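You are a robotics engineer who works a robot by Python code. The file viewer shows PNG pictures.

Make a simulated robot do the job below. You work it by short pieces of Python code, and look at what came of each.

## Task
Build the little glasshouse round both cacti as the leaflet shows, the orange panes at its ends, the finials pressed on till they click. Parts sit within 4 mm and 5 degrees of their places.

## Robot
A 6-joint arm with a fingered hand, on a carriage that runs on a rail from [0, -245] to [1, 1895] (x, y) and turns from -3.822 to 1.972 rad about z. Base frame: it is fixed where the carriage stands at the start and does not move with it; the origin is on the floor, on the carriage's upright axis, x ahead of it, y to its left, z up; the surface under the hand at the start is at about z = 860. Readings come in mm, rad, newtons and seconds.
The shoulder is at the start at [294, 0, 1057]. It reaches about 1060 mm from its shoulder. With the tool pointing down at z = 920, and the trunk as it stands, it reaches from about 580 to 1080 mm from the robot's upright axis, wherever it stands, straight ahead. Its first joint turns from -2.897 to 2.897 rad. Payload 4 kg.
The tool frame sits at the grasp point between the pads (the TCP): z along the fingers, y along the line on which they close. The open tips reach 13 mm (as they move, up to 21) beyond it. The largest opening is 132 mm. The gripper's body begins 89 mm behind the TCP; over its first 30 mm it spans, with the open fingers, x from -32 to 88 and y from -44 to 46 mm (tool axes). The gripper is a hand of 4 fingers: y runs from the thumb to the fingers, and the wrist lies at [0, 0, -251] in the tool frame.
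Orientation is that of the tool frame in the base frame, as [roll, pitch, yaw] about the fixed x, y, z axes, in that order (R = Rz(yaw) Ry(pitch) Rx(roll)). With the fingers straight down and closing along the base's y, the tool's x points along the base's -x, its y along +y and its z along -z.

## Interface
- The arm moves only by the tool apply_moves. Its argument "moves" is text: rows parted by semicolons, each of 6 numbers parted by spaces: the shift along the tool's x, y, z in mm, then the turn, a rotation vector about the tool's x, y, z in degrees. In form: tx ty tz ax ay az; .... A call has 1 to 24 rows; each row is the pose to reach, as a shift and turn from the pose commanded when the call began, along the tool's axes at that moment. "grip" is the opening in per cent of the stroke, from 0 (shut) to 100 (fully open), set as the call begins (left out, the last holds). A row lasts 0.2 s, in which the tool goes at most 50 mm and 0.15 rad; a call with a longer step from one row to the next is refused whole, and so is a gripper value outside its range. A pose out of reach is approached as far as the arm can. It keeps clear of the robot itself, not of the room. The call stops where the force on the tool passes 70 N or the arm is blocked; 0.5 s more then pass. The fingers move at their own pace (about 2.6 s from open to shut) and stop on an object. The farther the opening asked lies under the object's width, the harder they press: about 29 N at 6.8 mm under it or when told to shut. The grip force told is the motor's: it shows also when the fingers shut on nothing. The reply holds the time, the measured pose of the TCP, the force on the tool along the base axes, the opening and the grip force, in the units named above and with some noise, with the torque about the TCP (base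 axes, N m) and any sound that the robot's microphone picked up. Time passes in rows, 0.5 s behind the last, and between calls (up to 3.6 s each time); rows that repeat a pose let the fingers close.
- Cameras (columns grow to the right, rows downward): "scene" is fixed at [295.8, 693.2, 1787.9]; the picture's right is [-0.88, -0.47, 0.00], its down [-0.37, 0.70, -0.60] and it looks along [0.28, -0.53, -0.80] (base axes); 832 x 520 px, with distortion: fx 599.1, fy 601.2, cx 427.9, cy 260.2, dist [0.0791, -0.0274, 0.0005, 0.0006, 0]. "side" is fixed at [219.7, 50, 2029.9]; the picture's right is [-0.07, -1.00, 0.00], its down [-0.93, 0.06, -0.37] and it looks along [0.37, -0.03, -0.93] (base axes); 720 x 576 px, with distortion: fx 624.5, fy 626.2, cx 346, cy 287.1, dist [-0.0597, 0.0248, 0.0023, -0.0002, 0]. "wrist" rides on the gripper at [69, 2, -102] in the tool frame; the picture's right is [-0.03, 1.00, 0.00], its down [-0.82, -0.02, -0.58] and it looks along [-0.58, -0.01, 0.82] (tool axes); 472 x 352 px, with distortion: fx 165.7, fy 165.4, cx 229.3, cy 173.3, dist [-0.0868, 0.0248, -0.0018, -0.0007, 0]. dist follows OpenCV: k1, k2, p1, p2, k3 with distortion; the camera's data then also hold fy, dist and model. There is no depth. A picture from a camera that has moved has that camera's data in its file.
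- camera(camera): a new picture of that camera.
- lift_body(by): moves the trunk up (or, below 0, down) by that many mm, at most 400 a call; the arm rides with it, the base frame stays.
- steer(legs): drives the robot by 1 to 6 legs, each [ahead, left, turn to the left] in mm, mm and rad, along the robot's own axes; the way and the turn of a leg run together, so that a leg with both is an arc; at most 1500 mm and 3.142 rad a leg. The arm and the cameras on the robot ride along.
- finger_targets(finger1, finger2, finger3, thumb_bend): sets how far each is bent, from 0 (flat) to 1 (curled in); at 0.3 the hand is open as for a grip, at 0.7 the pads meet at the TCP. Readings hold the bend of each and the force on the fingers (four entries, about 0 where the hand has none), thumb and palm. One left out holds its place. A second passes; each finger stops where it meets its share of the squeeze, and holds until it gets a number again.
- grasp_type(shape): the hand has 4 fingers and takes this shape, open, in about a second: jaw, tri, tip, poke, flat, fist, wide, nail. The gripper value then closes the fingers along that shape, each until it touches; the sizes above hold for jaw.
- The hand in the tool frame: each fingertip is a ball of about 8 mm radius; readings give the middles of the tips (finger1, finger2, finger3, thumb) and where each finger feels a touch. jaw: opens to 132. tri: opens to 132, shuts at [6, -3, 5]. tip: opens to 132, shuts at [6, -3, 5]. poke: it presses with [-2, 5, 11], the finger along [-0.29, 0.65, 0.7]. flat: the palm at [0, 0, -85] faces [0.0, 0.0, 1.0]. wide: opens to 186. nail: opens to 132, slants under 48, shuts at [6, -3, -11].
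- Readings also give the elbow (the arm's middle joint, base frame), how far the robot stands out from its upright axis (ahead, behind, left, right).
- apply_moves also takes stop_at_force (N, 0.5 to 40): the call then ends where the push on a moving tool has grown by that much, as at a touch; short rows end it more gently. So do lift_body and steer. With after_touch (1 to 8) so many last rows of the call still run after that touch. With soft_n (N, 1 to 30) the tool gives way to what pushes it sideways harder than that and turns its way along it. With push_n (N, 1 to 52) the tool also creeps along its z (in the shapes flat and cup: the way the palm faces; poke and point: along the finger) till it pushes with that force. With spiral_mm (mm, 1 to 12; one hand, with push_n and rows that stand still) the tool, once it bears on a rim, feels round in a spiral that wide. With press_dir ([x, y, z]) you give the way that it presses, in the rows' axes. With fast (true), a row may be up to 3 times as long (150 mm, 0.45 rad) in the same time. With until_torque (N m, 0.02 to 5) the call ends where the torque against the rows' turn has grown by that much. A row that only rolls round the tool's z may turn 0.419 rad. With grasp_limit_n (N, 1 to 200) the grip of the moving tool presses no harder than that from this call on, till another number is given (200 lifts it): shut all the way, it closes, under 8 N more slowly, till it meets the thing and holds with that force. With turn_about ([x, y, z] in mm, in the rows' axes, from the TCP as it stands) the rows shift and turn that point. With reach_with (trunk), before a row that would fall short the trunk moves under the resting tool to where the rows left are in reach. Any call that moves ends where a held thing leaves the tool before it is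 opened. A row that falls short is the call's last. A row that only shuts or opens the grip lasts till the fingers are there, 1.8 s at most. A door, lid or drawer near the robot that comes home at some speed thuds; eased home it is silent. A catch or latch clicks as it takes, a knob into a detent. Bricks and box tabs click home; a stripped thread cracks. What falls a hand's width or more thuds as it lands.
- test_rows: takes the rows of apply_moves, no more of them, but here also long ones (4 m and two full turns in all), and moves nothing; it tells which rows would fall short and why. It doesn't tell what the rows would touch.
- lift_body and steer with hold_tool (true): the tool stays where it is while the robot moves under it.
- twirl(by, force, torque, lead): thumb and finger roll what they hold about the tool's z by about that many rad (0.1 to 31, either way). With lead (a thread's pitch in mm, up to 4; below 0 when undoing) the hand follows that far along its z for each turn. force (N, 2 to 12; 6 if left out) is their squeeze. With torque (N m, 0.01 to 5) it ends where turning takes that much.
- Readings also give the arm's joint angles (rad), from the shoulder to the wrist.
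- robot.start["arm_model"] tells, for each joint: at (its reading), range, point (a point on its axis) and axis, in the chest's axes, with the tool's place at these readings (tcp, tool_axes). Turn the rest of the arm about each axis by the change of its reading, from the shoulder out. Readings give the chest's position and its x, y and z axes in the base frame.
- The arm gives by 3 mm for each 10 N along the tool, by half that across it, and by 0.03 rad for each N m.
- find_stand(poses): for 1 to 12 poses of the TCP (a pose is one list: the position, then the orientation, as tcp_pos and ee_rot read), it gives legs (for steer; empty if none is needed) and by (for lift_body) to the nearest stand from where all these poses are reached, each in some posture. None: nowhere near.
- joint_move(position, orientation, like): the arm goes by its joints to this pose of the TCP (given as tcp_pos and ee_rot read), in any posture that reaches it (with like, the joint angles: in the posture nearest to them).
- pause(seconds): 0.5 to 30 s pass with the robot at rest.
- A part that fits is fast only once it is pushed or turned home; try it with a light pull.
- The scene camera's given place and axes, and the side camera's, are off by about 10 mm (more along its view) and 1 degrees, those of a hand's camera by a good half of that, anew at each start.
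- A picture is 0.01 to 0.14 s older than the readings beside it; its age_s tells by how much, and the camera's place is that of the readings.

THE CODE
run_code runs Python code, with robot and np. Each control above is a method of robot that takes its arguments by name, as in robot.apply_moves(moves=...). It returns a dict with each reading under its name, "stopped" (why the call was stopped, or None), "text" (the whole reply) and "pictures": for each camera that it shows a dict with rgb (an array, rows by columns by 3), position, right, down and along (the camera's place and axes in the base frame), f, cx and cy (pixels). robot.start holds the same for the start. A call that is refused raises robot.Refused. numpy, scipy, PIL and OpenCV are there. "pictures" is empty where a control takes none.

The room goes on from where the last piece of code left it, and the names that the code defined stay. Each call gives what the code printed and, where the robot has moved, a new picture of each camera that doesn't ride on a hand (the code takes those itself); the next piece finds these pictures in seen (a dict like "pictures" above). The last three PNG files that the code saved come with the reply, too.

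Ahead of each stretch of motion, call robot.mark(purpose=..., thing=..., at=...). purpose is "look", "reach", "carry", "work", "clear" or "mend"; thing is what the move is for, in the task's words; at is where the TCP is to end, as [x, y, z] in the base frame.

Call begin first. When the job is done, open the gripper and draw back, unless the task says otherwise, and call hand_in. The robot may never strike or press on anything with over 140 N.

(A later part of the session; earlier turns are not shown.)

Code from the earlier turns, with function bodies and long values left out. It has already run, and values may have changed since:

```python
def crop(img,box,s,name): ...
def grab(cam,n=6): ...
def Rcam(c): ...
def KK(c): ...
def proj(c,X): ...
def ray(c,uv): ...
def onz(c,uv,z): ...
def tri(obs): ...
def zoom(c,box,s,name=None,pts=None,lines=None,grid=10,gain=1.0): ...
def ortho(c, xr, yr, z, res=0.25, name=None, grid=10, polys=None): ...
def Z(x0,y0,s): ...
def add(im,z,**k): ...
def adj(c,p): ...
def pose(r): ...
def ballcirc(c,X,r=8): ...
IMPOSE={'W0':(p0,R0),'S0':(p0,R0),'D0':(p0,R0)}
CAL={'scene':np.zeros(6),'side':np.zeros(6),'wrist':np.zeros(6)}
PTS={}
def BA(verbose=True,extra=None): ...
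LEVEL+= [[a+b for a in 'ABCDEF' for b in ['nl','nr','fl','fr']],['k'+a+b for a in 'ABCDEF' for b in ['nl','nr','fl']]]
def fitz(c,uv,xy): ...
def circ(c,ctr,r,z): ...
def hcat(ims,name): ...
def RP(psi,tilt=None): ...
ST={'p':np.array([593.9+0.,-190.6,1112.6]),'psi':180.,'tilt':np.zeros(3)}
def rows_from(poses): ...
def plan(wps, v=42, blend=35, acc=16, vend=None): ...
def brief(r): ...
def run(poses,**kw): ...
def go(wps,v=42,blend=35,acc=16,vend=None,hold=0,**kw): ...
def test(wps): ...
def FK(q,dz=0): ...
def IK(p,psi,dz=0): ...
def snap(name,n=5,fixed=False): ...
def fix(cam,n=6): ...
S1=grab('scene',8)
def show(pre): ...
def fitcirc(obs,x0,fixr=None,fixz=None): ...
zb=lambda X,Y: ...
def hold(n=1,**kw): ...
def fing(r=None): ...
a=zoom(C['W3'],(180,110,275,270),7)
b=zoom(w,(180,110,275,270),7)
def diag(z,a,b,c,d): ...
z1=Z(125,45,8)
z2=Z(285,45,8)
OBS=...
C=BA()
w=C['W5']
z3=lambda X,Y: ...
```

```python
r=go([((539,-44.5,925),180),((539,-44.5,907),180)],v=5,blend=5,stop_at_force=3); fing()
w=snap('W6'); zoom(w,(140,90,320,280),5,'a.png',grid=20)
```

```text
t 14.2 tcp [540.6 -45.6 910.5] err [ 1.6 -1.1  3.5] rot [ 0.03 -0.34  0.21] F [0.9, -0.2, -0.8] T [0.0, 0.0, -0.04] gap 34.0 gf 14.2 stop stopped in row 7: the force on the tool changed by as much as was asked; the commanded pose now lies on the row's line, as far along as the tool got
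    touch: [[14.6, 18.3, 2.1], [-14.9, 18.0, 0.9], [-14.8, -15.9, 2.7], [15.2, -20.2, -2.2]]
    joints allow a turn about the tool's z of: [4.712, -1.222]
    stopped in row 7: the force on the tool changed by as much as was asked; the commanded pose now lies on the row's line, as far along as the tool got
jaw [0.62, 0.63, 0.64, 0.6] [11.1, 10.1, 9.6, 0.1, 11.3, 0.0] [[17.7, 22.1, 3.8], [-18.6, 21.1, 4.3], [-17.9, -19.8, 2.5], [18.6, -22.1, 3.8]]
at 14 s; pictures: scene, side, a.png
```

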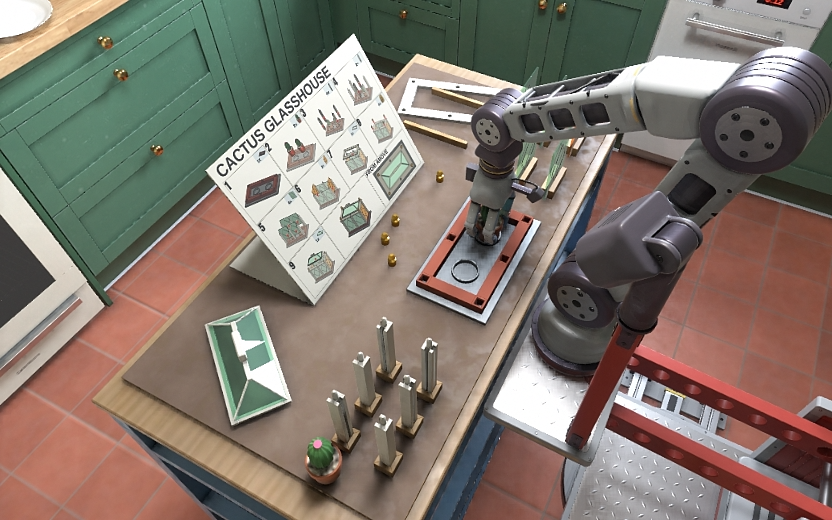

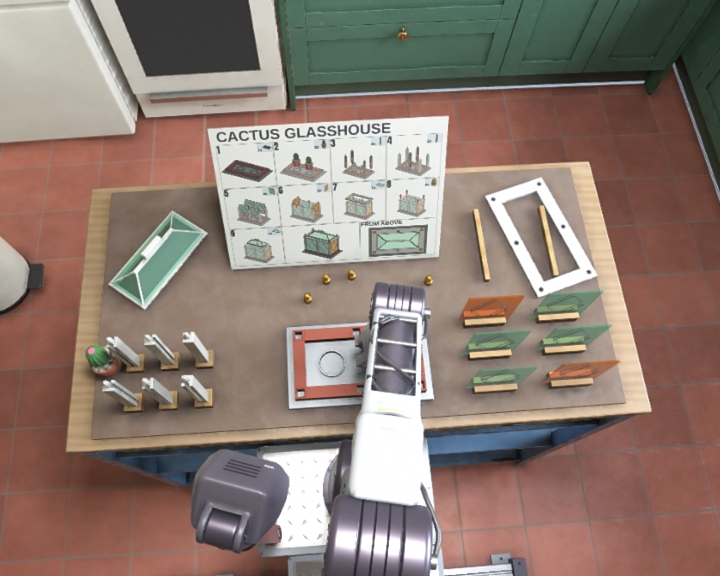

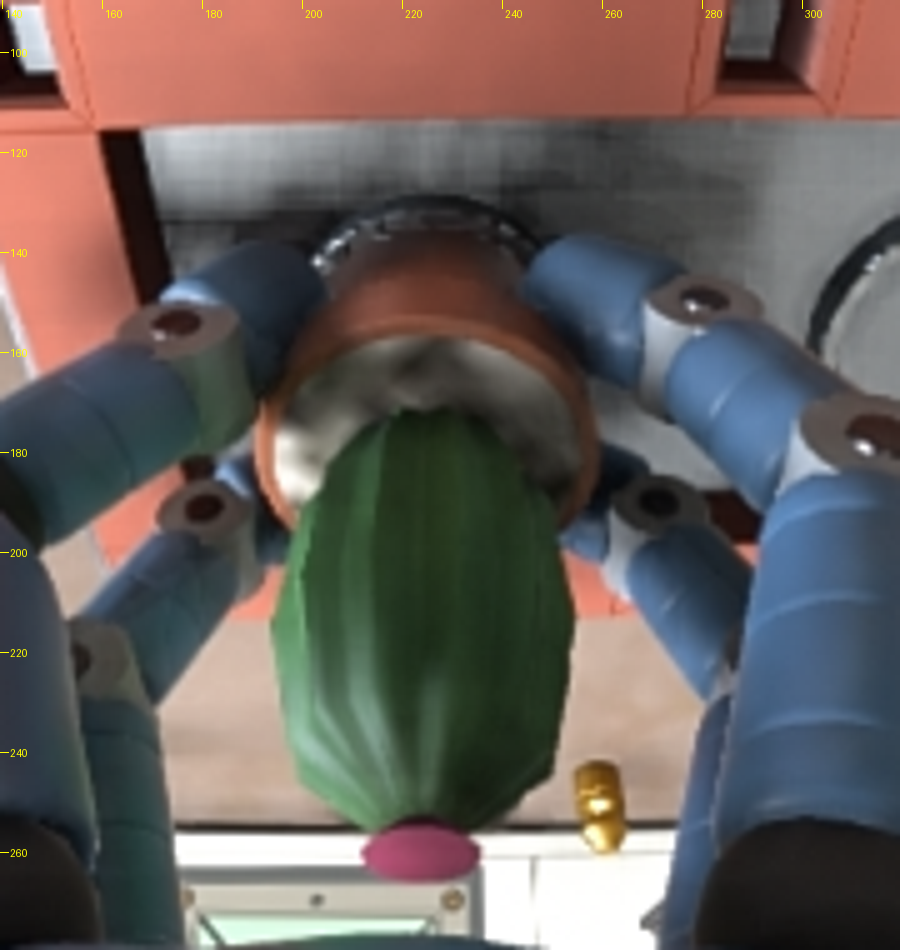

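```python
ST['p'][2]=910.8
def boxlines(c,p,R,lo,hi):
    import itertools
    V=np.array(list(itertools.product(*zip(lo,hi))),float); uv=proj(c,p+V@R.T)
    return [[uv[i],uv[j]] for i in range(8) for j in range(i+1,8) if bin(i^j).count('1')==1]
c=adj(S1,CAL['scene']); p,R=IMPOSE['W1']
L=[proj(c,p+np.array([[-70,0,z],[100,0,z]])@R.T) for z in (-80,-100,-120,-140,-160)]+[proj(c,p+np.array([[x,0,-80],[x,0,-160]])@R.T) for x in (-60,-40,-20,0,20,40,60,80,100)]
a=zoom(c,(290,100,430,280),5); b=zoom(c,(290,100,430,280),5,lines=L); hcat([a,b],'a.png')
S6=fix('scene'); p,R=IMPOSE['W6']
a=zoom(S6,(450,120,560,260),6.4); b=zoom(S6,(450,120,560,260),6.4,lines=boxlines(S6,p,R,(-56,-15,-135),(-32,15,-110))); hcat([a,b],'b.png')
```

```text
at 14 s; pictures: a.png, b.png
```

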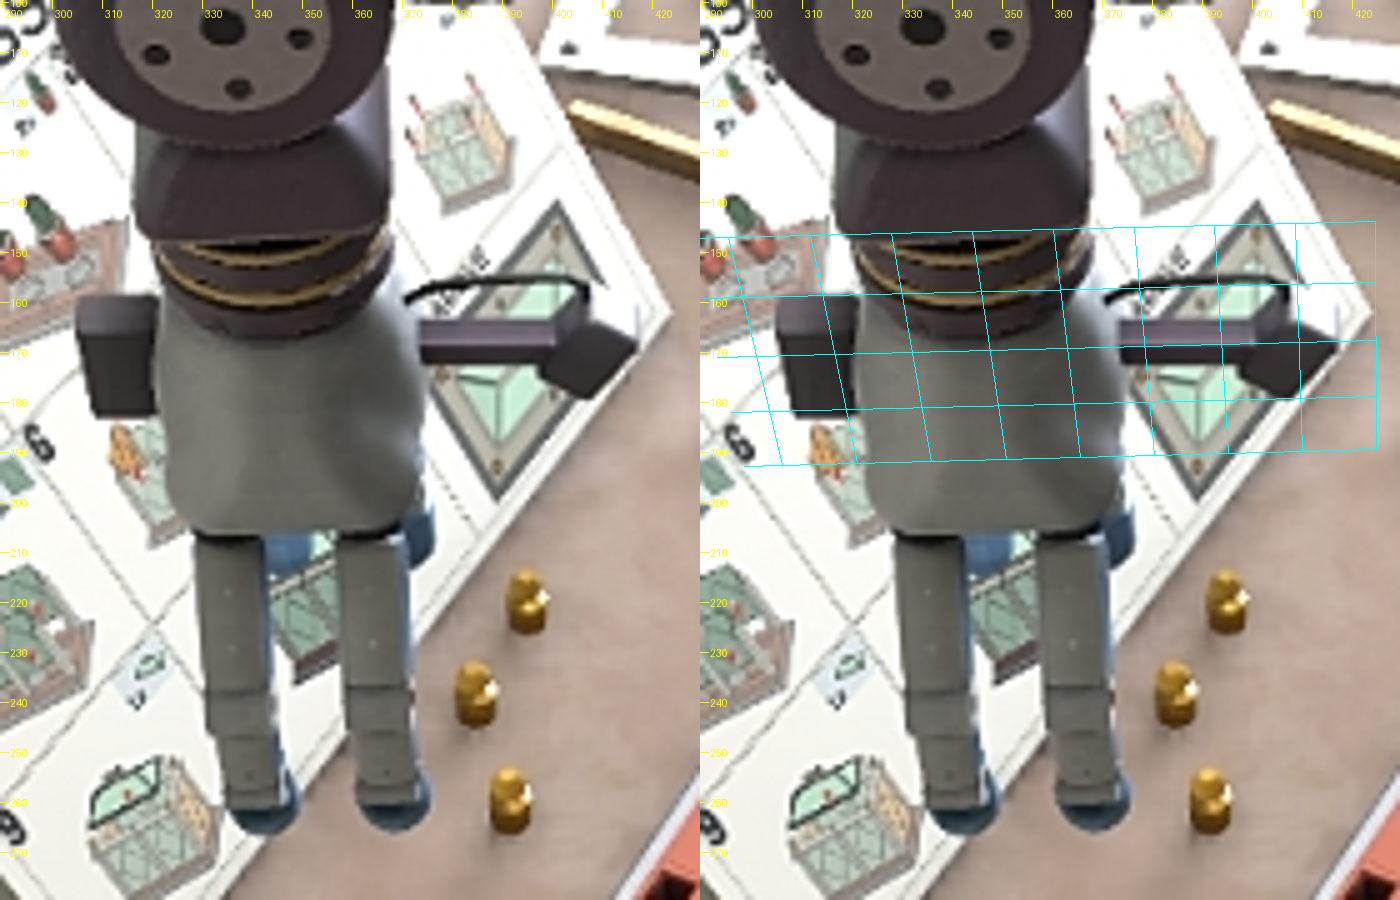

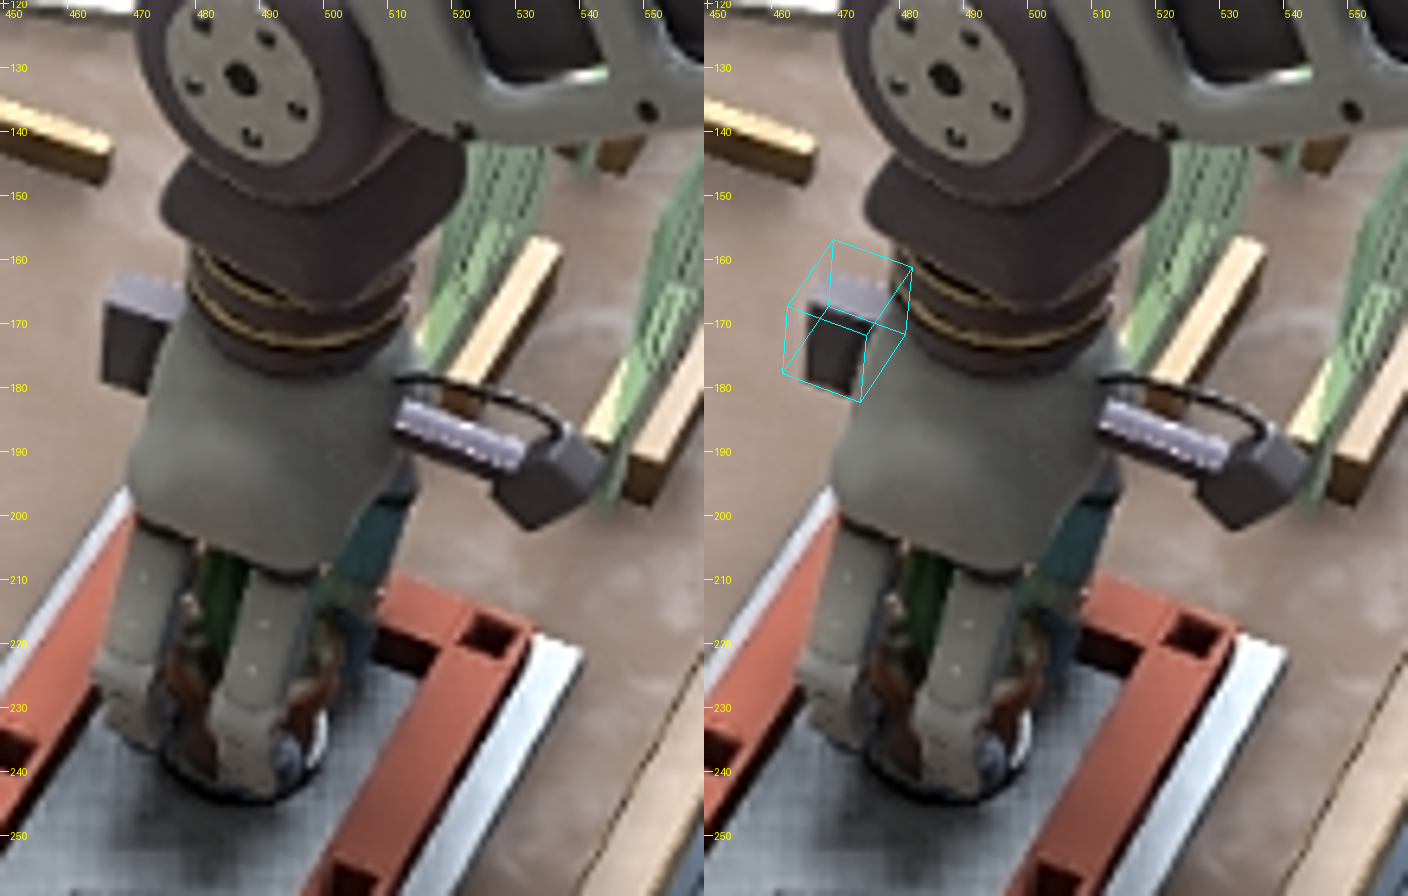

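```python
robot.mark(purpose='clear',thing='first cactus',at=[540,-45,1000])
r=hold(1,grip=55)
robot.mark(purpose='reach',thing='second cactus',at=[567,476,905])
T10=np.array([-10.,0,0])
r=go([((539,-44.5,1030),180),((555,150,1095),150,(-3,0,0)),((567,505.5,1085),90,T10)],v=46,blend=50,grip=58)
w=snap('W7'); zoom(w,(0,0,472,352),3,'a.png',grid=20,pts=proj(w,[PTS[n] for n in PTS if n[0] in 'ABCDEFspkb']),lines=[circ(w,(567,476),26,912)])
```

```text
t 15.8 tcp [540.4 -45.1 910.5] err [ 1.4 -0.6 -0.3] rot [ 0.03 -0.23  0.21] F [0.5, 0.7, -0.3] T [-0.03, 0.01, 0.02] gap 71.4 gf 0.2 stop None
    mean force: [-0.02, 0.05, -0.05]
    joints allow a turn about the tool's z of: [4.712, -1.222]
t 19.9 tcp [ 567.6  505.1 1083.5] err [ 0.6 -0.4 -1.5] rot [ 0.09 -0.2   0.16] F [-0.3, 0.6, 0.0] T [0.01, 0.0, 0.03] gap 75.1 gf 0.0 stop None
    joints allow a turn about the tool's z of: [1.745, -4.014]
at 20 s; pictures: scene, side, a.png
```

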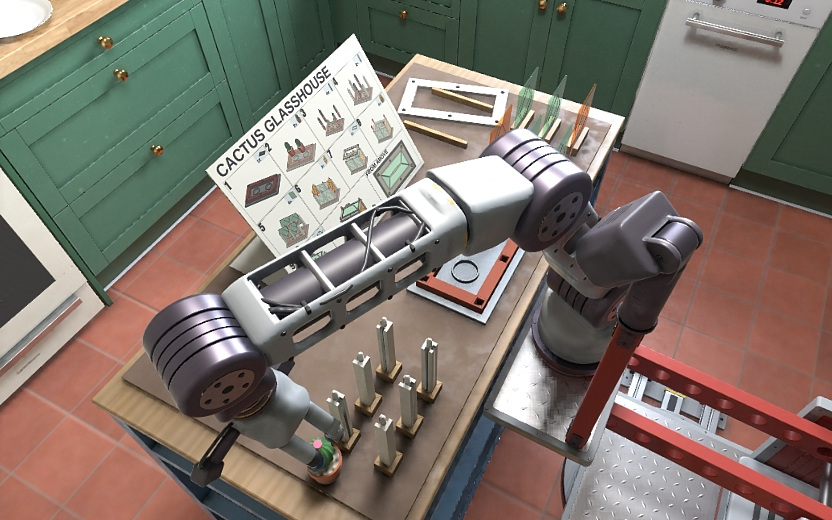

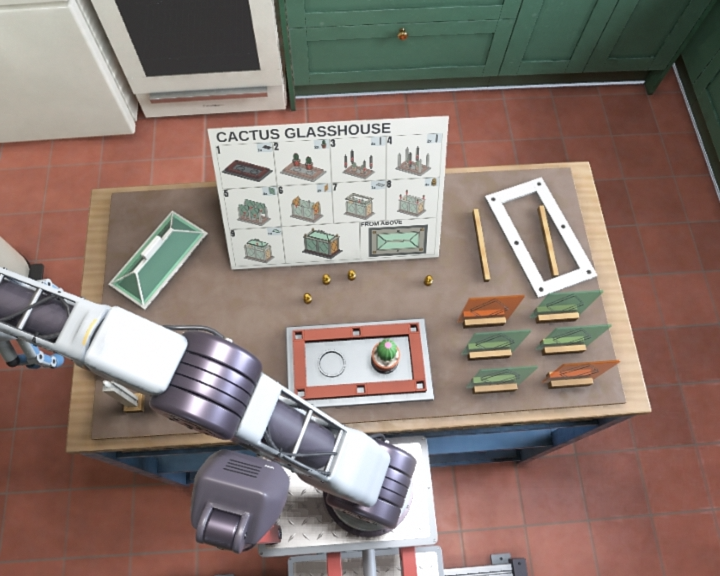

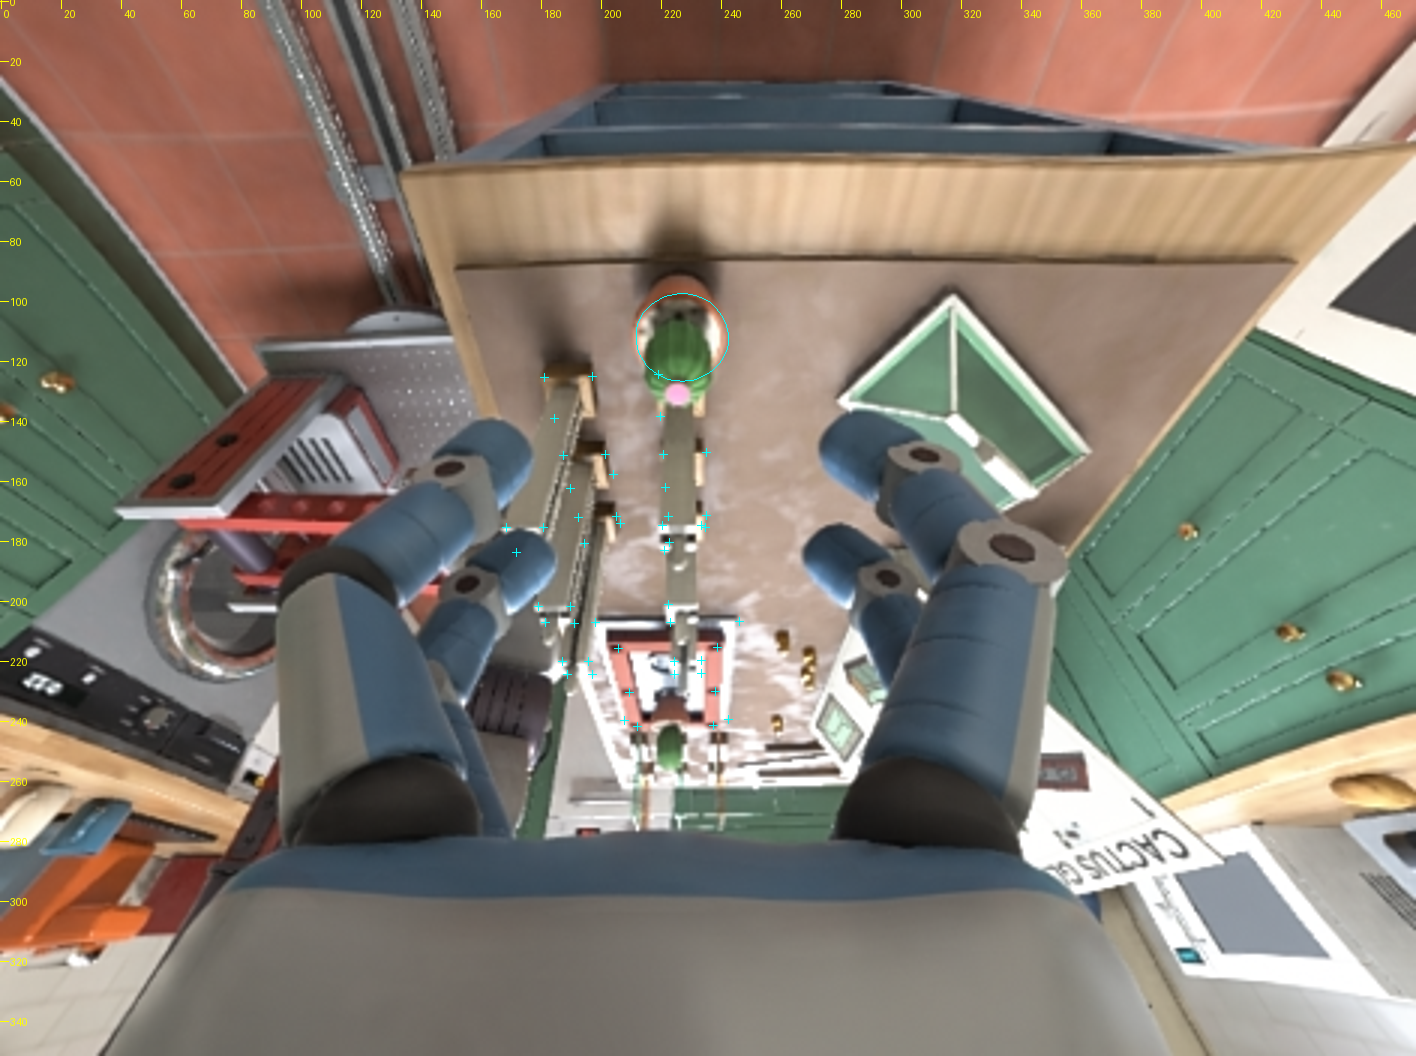

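```python
w=C['W7']
a=zoom(w,(200,85,250,145),12,lines=[circ(w,(567,476),26,912)]); b=zoom(w,(160,165,245,235),11,grid=5); hcat([a,b],'a.png')
D7=fix('side'); zoom(D7,(280,312,440,412),9,'b.png',lines=[circ(D7,(540.3,-45.2),26,922)])
```

```text
at 20 s; pictures: a.png, b.png
```

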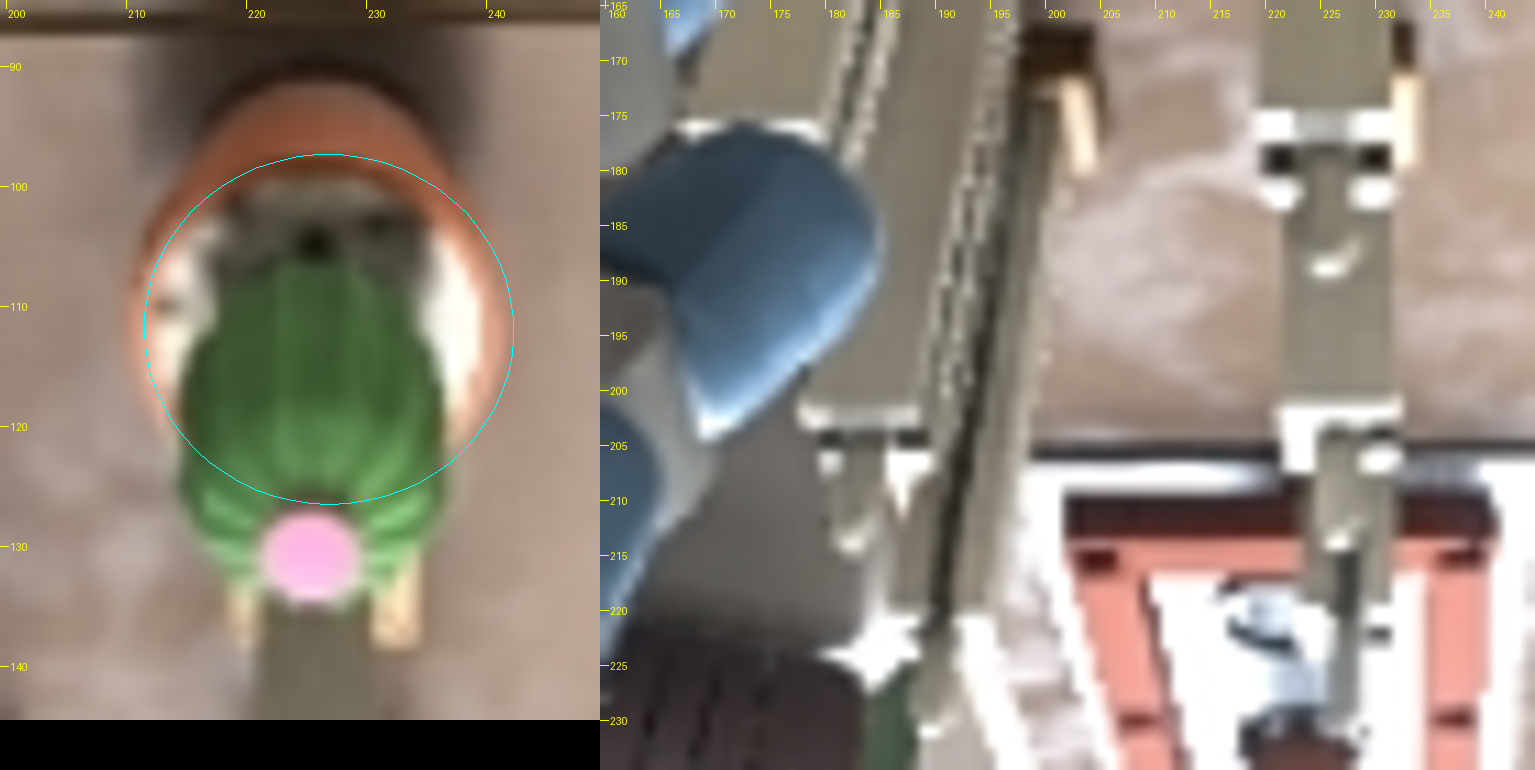

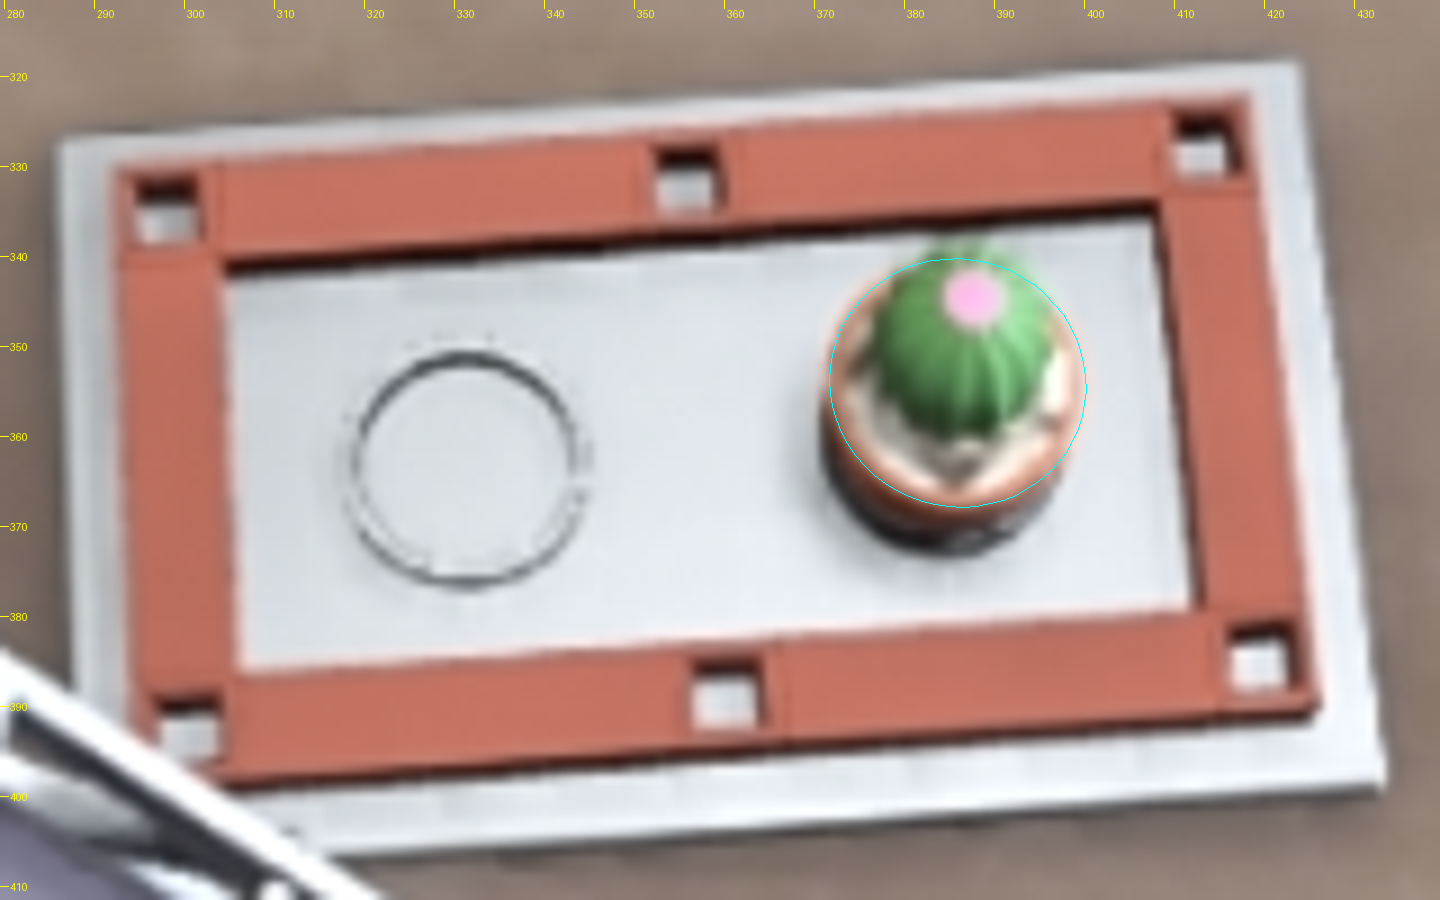

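```python
z=lambda X,Y:Z(160,165,11)(X-600,Y)
add('W7',z,Anl=(1250,110),Afl=(1392,108),Anr=(1258,207),Bnl=(1277,400),Bfl=(1402,398),Enl=(798,405),Efl=(920,405),Dfl=(826,120),Dnl=(675,120),sNL=(1096,559),sFL=(1463,556))
add('D0',Z(280,312,9),sNR=(1263,656),sFR=(1205,146),iNR=(1203,606),oNR=(1322,706),pNR=(1387,784))
C=BA(); show(['s']); show('ABCDEF')
w=C['W7']; z=Z(200,85,12)
print(fitcirc([(w,np.array([z(*p) for p in [(128,330),(140,255),(200,185),(315,155),(430,185),(495,255),(510,330),(490,410),(150,410)]]))],[566,476,912,26],fixz=912.5))
r=go([((565.2,477,905.5),90,T10)],v=28,vend=7)
w=snap('W8'); S=fix('scene',3); hcat([zoom(w,(120,90,340,290),4),zoom(S,(220,350,400,520),4.7)],'a.png')
```

```text
scene [13.6  2.5 15.9] [-0.71  0.02  0.01]
side [-8.  -4.1 10.2] [-0.54 -0.36  0.23]
wrist [  3.2  -2.3 -13.2] [ 0.29 -0.18  0.37]
tipd [ 1.28368279 -0.18309854] cost 120.12483875772404
S0 rms 0.22 [] 
D0 rms 0.26 [('kAnr', array([-1.1, -0.2]))] 
W0 rms 0.23 [] [-0.   0.5  0. ]
W1 rms 0.23 [] [-0. -0. -0.]
W2 rms 0.16 [] [-0.1 -0.1  0. ]
W5 rms 0.19 [] [ 0.  -0.5 -0. ]
W7 rms 0.23 [] [ 0.1  0.1 -0. ]
sFL [594.9 114.8 896.4] | sFM [595.5   5.1 896.3] | sFR [ 595.3 -104.3  896.3] | sNL [485.7 114.8 896.3] | sNM [485.7   5.2 896.4] | sNR [ 485.9 -104.4  896.3] | 
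Anl [ 555.7  433.4 1016.3] | Anr [ 555.7  415.1 1016.3] | Bnl [ 555.7  368.9 1016.4] | Bnr [ 555.7  350.5 1016.4] | Cfl [ 574.2  304.  1016.4] | Cnl [ 556.2  303.9 1016.3] | Cnr [ 556.   285.5 1016.3] | Dnl [ 480.8  433.5 1016.5] | Dnr [ 481.1  415.3 1016.2] | Enl [ 481.   368.7 1016.4] | Enr [ 481.   350.9 1016.2] | Ffl [ 499.4  303.6 1016.2] | Fnl [ 481.4  304.1 1016.4] | Fnr [ 481.3  285.8 1016.2] | Afl [ 574.1  433.2 1016.3] | Dfl [ 499.4  433.1 1016.4] | Efl [ 499.4  368.1 1016.3] | Efr [ 498.8  351.  1016.5] | Ffr [ 499.2  286.3 1016.4] | Cfr [ 574.2  285.8 1016.4] | Bfl [ 574.7  368.5 1016.3] | 
(array([566.6, 475.9, 912. ,  26.9]), np.float64(0.73))
t 22.3 tcp [565.4 476.  903.8] err [ 0.2 -1.  -1.7] rot [-0.03 -0.15  0.15] F [0.1, -0.3, -0.6] T [0.04, -0.03, -0.01] gap 75.1 gf 0.0 stop None
    joints allow a turn about the tool's z of: [1.745, -4.014]
at 22 s; pictures: scene, side, a.png
```

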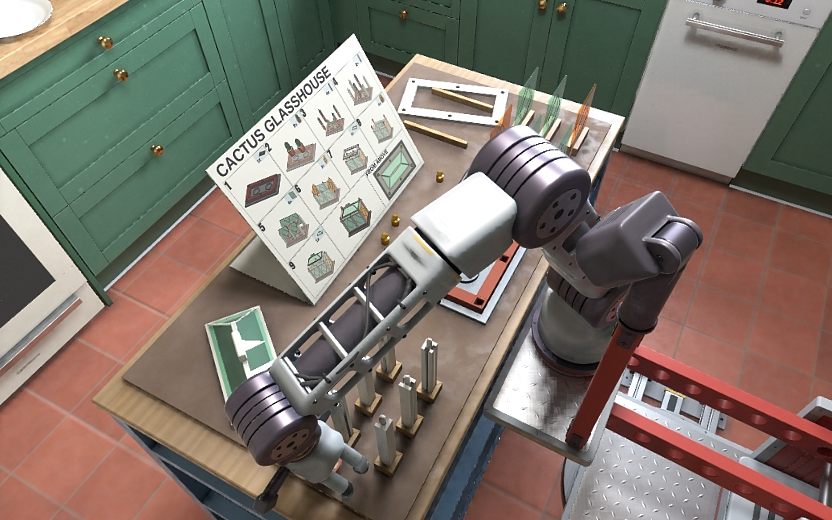

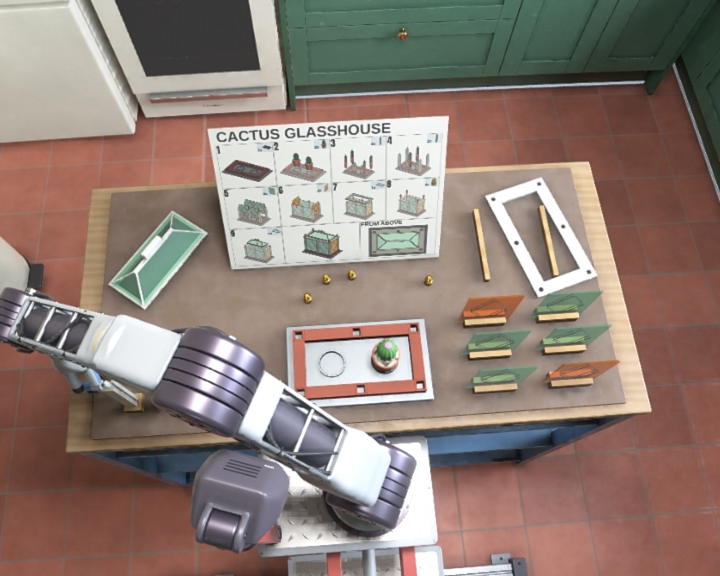

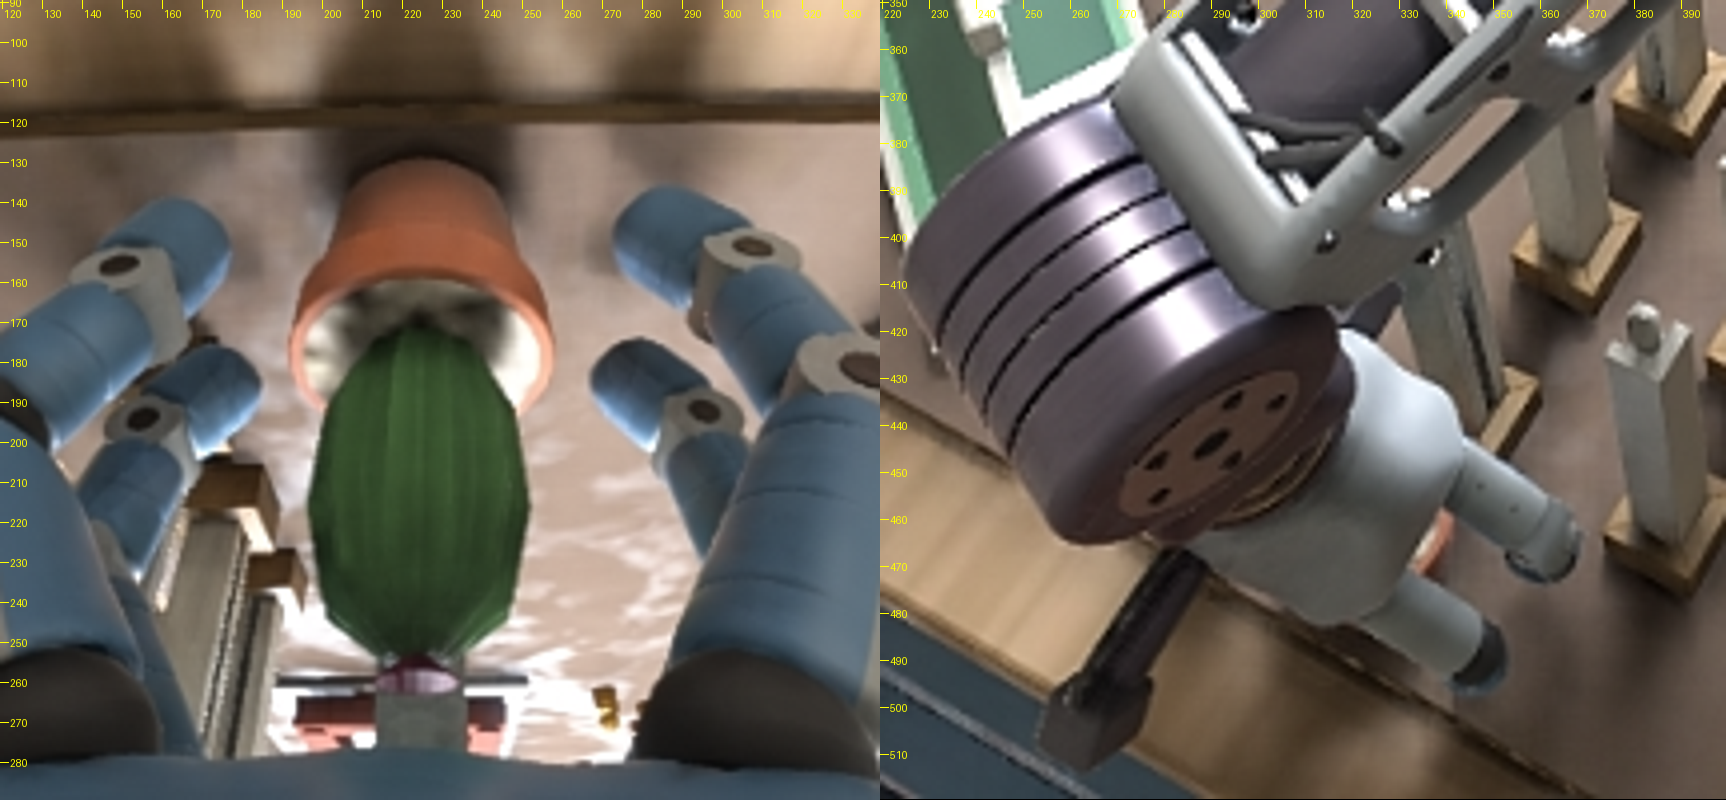

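```python
r=hold(1,grip=20,grasp_limit_n=13); fing()
robot.mark(purpose='carry',thing='second cactus',at=[540,55,911])
r=go([((565.2,510,1100),90,T10),((548,230,1105),160,(0,0,0)),((540,55.5,1040),180),((539.5,55.5,940),180)],v=42,blend=45,acc=12,vend=10); fing()
w=snap('W9'); zoom(w,(100,40,400,280),5,'a.png',pts=proj(w,[PTS[n] for n in PTS if n[0] in 'spr']))
```

```text
t 23.8 tcp [565.4 475.9 903.4] err [ 0.2 -1.1 -2.1] rot [-0.03 -0.15  0.15] F [0.5, -0.3, -0.4] T [0.04, -0.03, -0.02] gap 35.4 gf 9.3 stop None
    mean force: [-0.08, -0.03, 0.11]
    touch: [[15.3, 19.5, 3.7], [-14.5, 19.9, 4.6], [-15.0, -19.4, 4.3], [15.2, -20.4, 1.0]]
    joints allow a turn about the tool's z of: [1.745, -4.014]
jaw [0.61, 0.6, 0.61, 0.6] [7.3, 8.4, 7.9, 0.0, 7.0, 0.1] [[18.4, 22.8, 4.2], [-18.0, 25.3, 5.3], [-18.2, -24.4, 4.0], [16.9, -23.5, 3.4]]
t 29.1 tcp [540.8  55.2 938.1] err [ 1.3 -0.3 -1.9] rot [ 0.09 -0.17 -0.21] F [0.2, -0.4, -1.1] T [0.0, 0.02, -0.01] gap 33.6 gf 12.7 stop None
    touch: [[14.5, 19.6, 3.0], [-15.6, 19.8, 4.0], [-14.9, -19.6, 3.7], [14.2, -20.1, -0.3]]
    joints allow a turn about the tool's z of: [4.189, -1.571]
jaw [0.62, 0.61, 0.61, 0.6] [10.4, 11.9, 11.0, 0.1, 10.6, 0.0] [[18.4, 22.8, 4.2], [-17.8, 24.5, 4.7], [-18.2, -24.4, 4.0], [16.9, -23.5, 3.4]]
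at 29 s; pictures: scene, side, a.png
```

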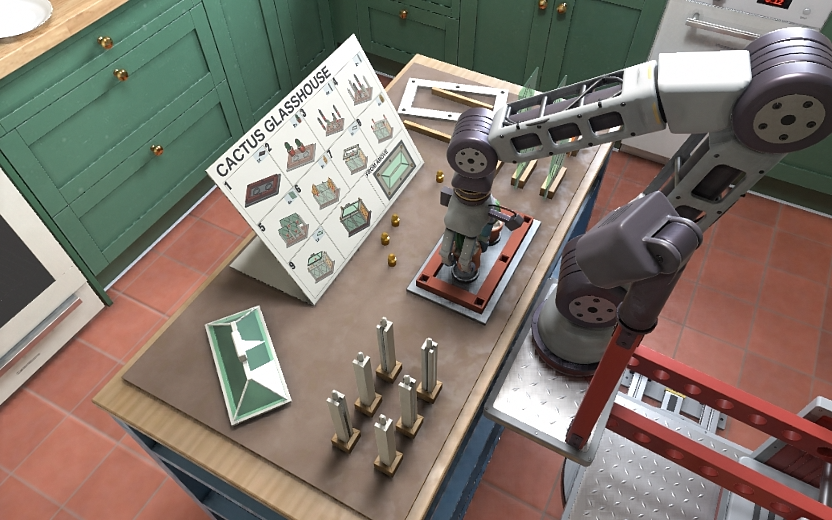

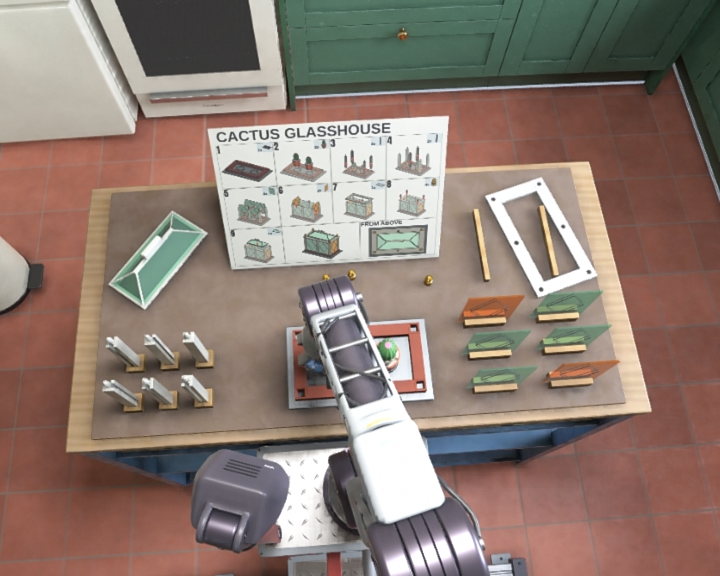

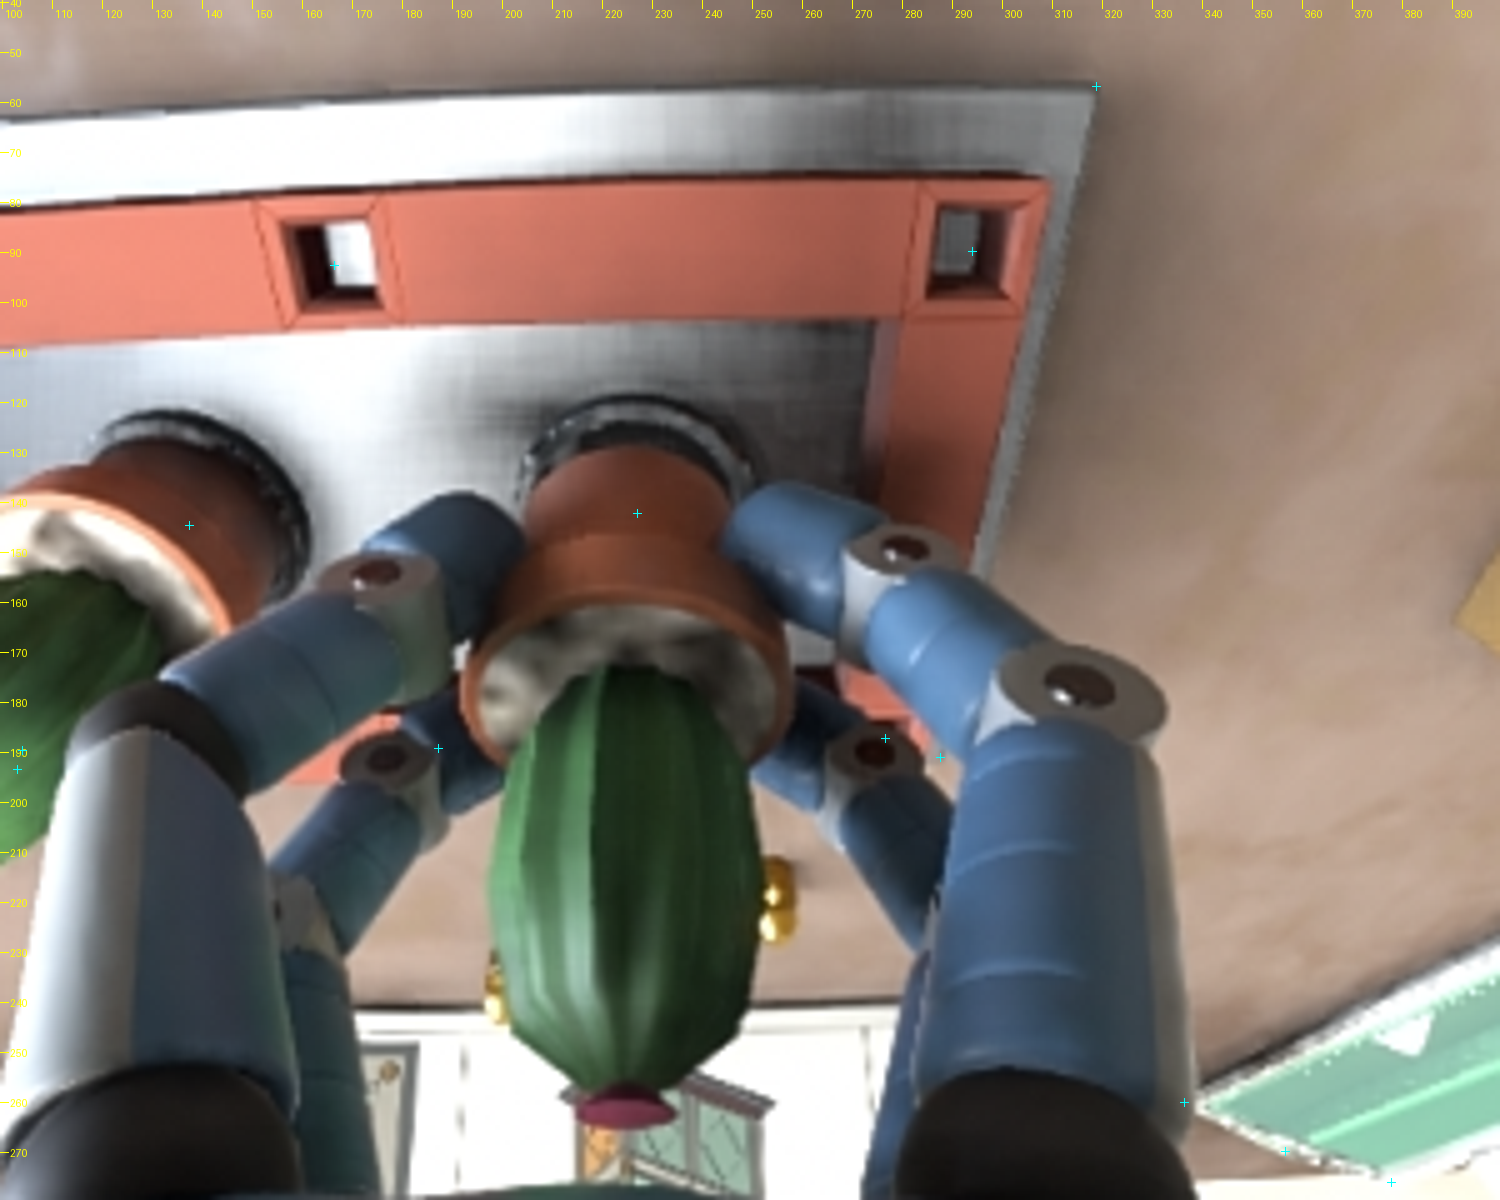

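```python
test([((539.5,55.8,930),90,T10),((539.5,55.8,912),90,T10)])
r=go([((539.5,55.8,932),90,T10)],v=44); fing()
w=snap('W10'); zoom(w,(100,20,400,280),5,'a.png',pts=proj(w,[PTS[n] for n in PTS if n[0] in 'spr']))
```

```text
every row is in reach
fingertips at the last pose, as now bent (base frame): [[564.0, 72.0, 904.0], [565.0, 37.0, 910.0], [517.0, 37.0, 910.0], [518.0, 72.0, 904.0]]
t 32.6 tcp [540.4  56.1 930.3] err [ 0.9  0.3 -1.7] rot [-0.14  0.09 -0.  ] F [0.9, -0.4, -1.0] T [0.04, -0.02, -0.02] gap 33.8 gf 13.3 stop None
    touch: [[14.8, 19.0, 3.2], [-16.0, 19.9, 4.5], [-14.7, -19.7, 3.6], [14.9, -20.9, -0.6]]
    joints allow a turn about the tool's z of: [2.443, -3.491]
jaw [0.62, 0.61, 0.61, 0.6] [10.5, 12.3, 11.5, 0.0, 11.3, 0.1] [[18.4, 22.8, 4.2], [-17.8, 24.5, 4.7], [-18.6, -23.1, 4.0], [16.9, -23.5, 3.4]]
at 33 s; pictures: scene, side, a.png
```

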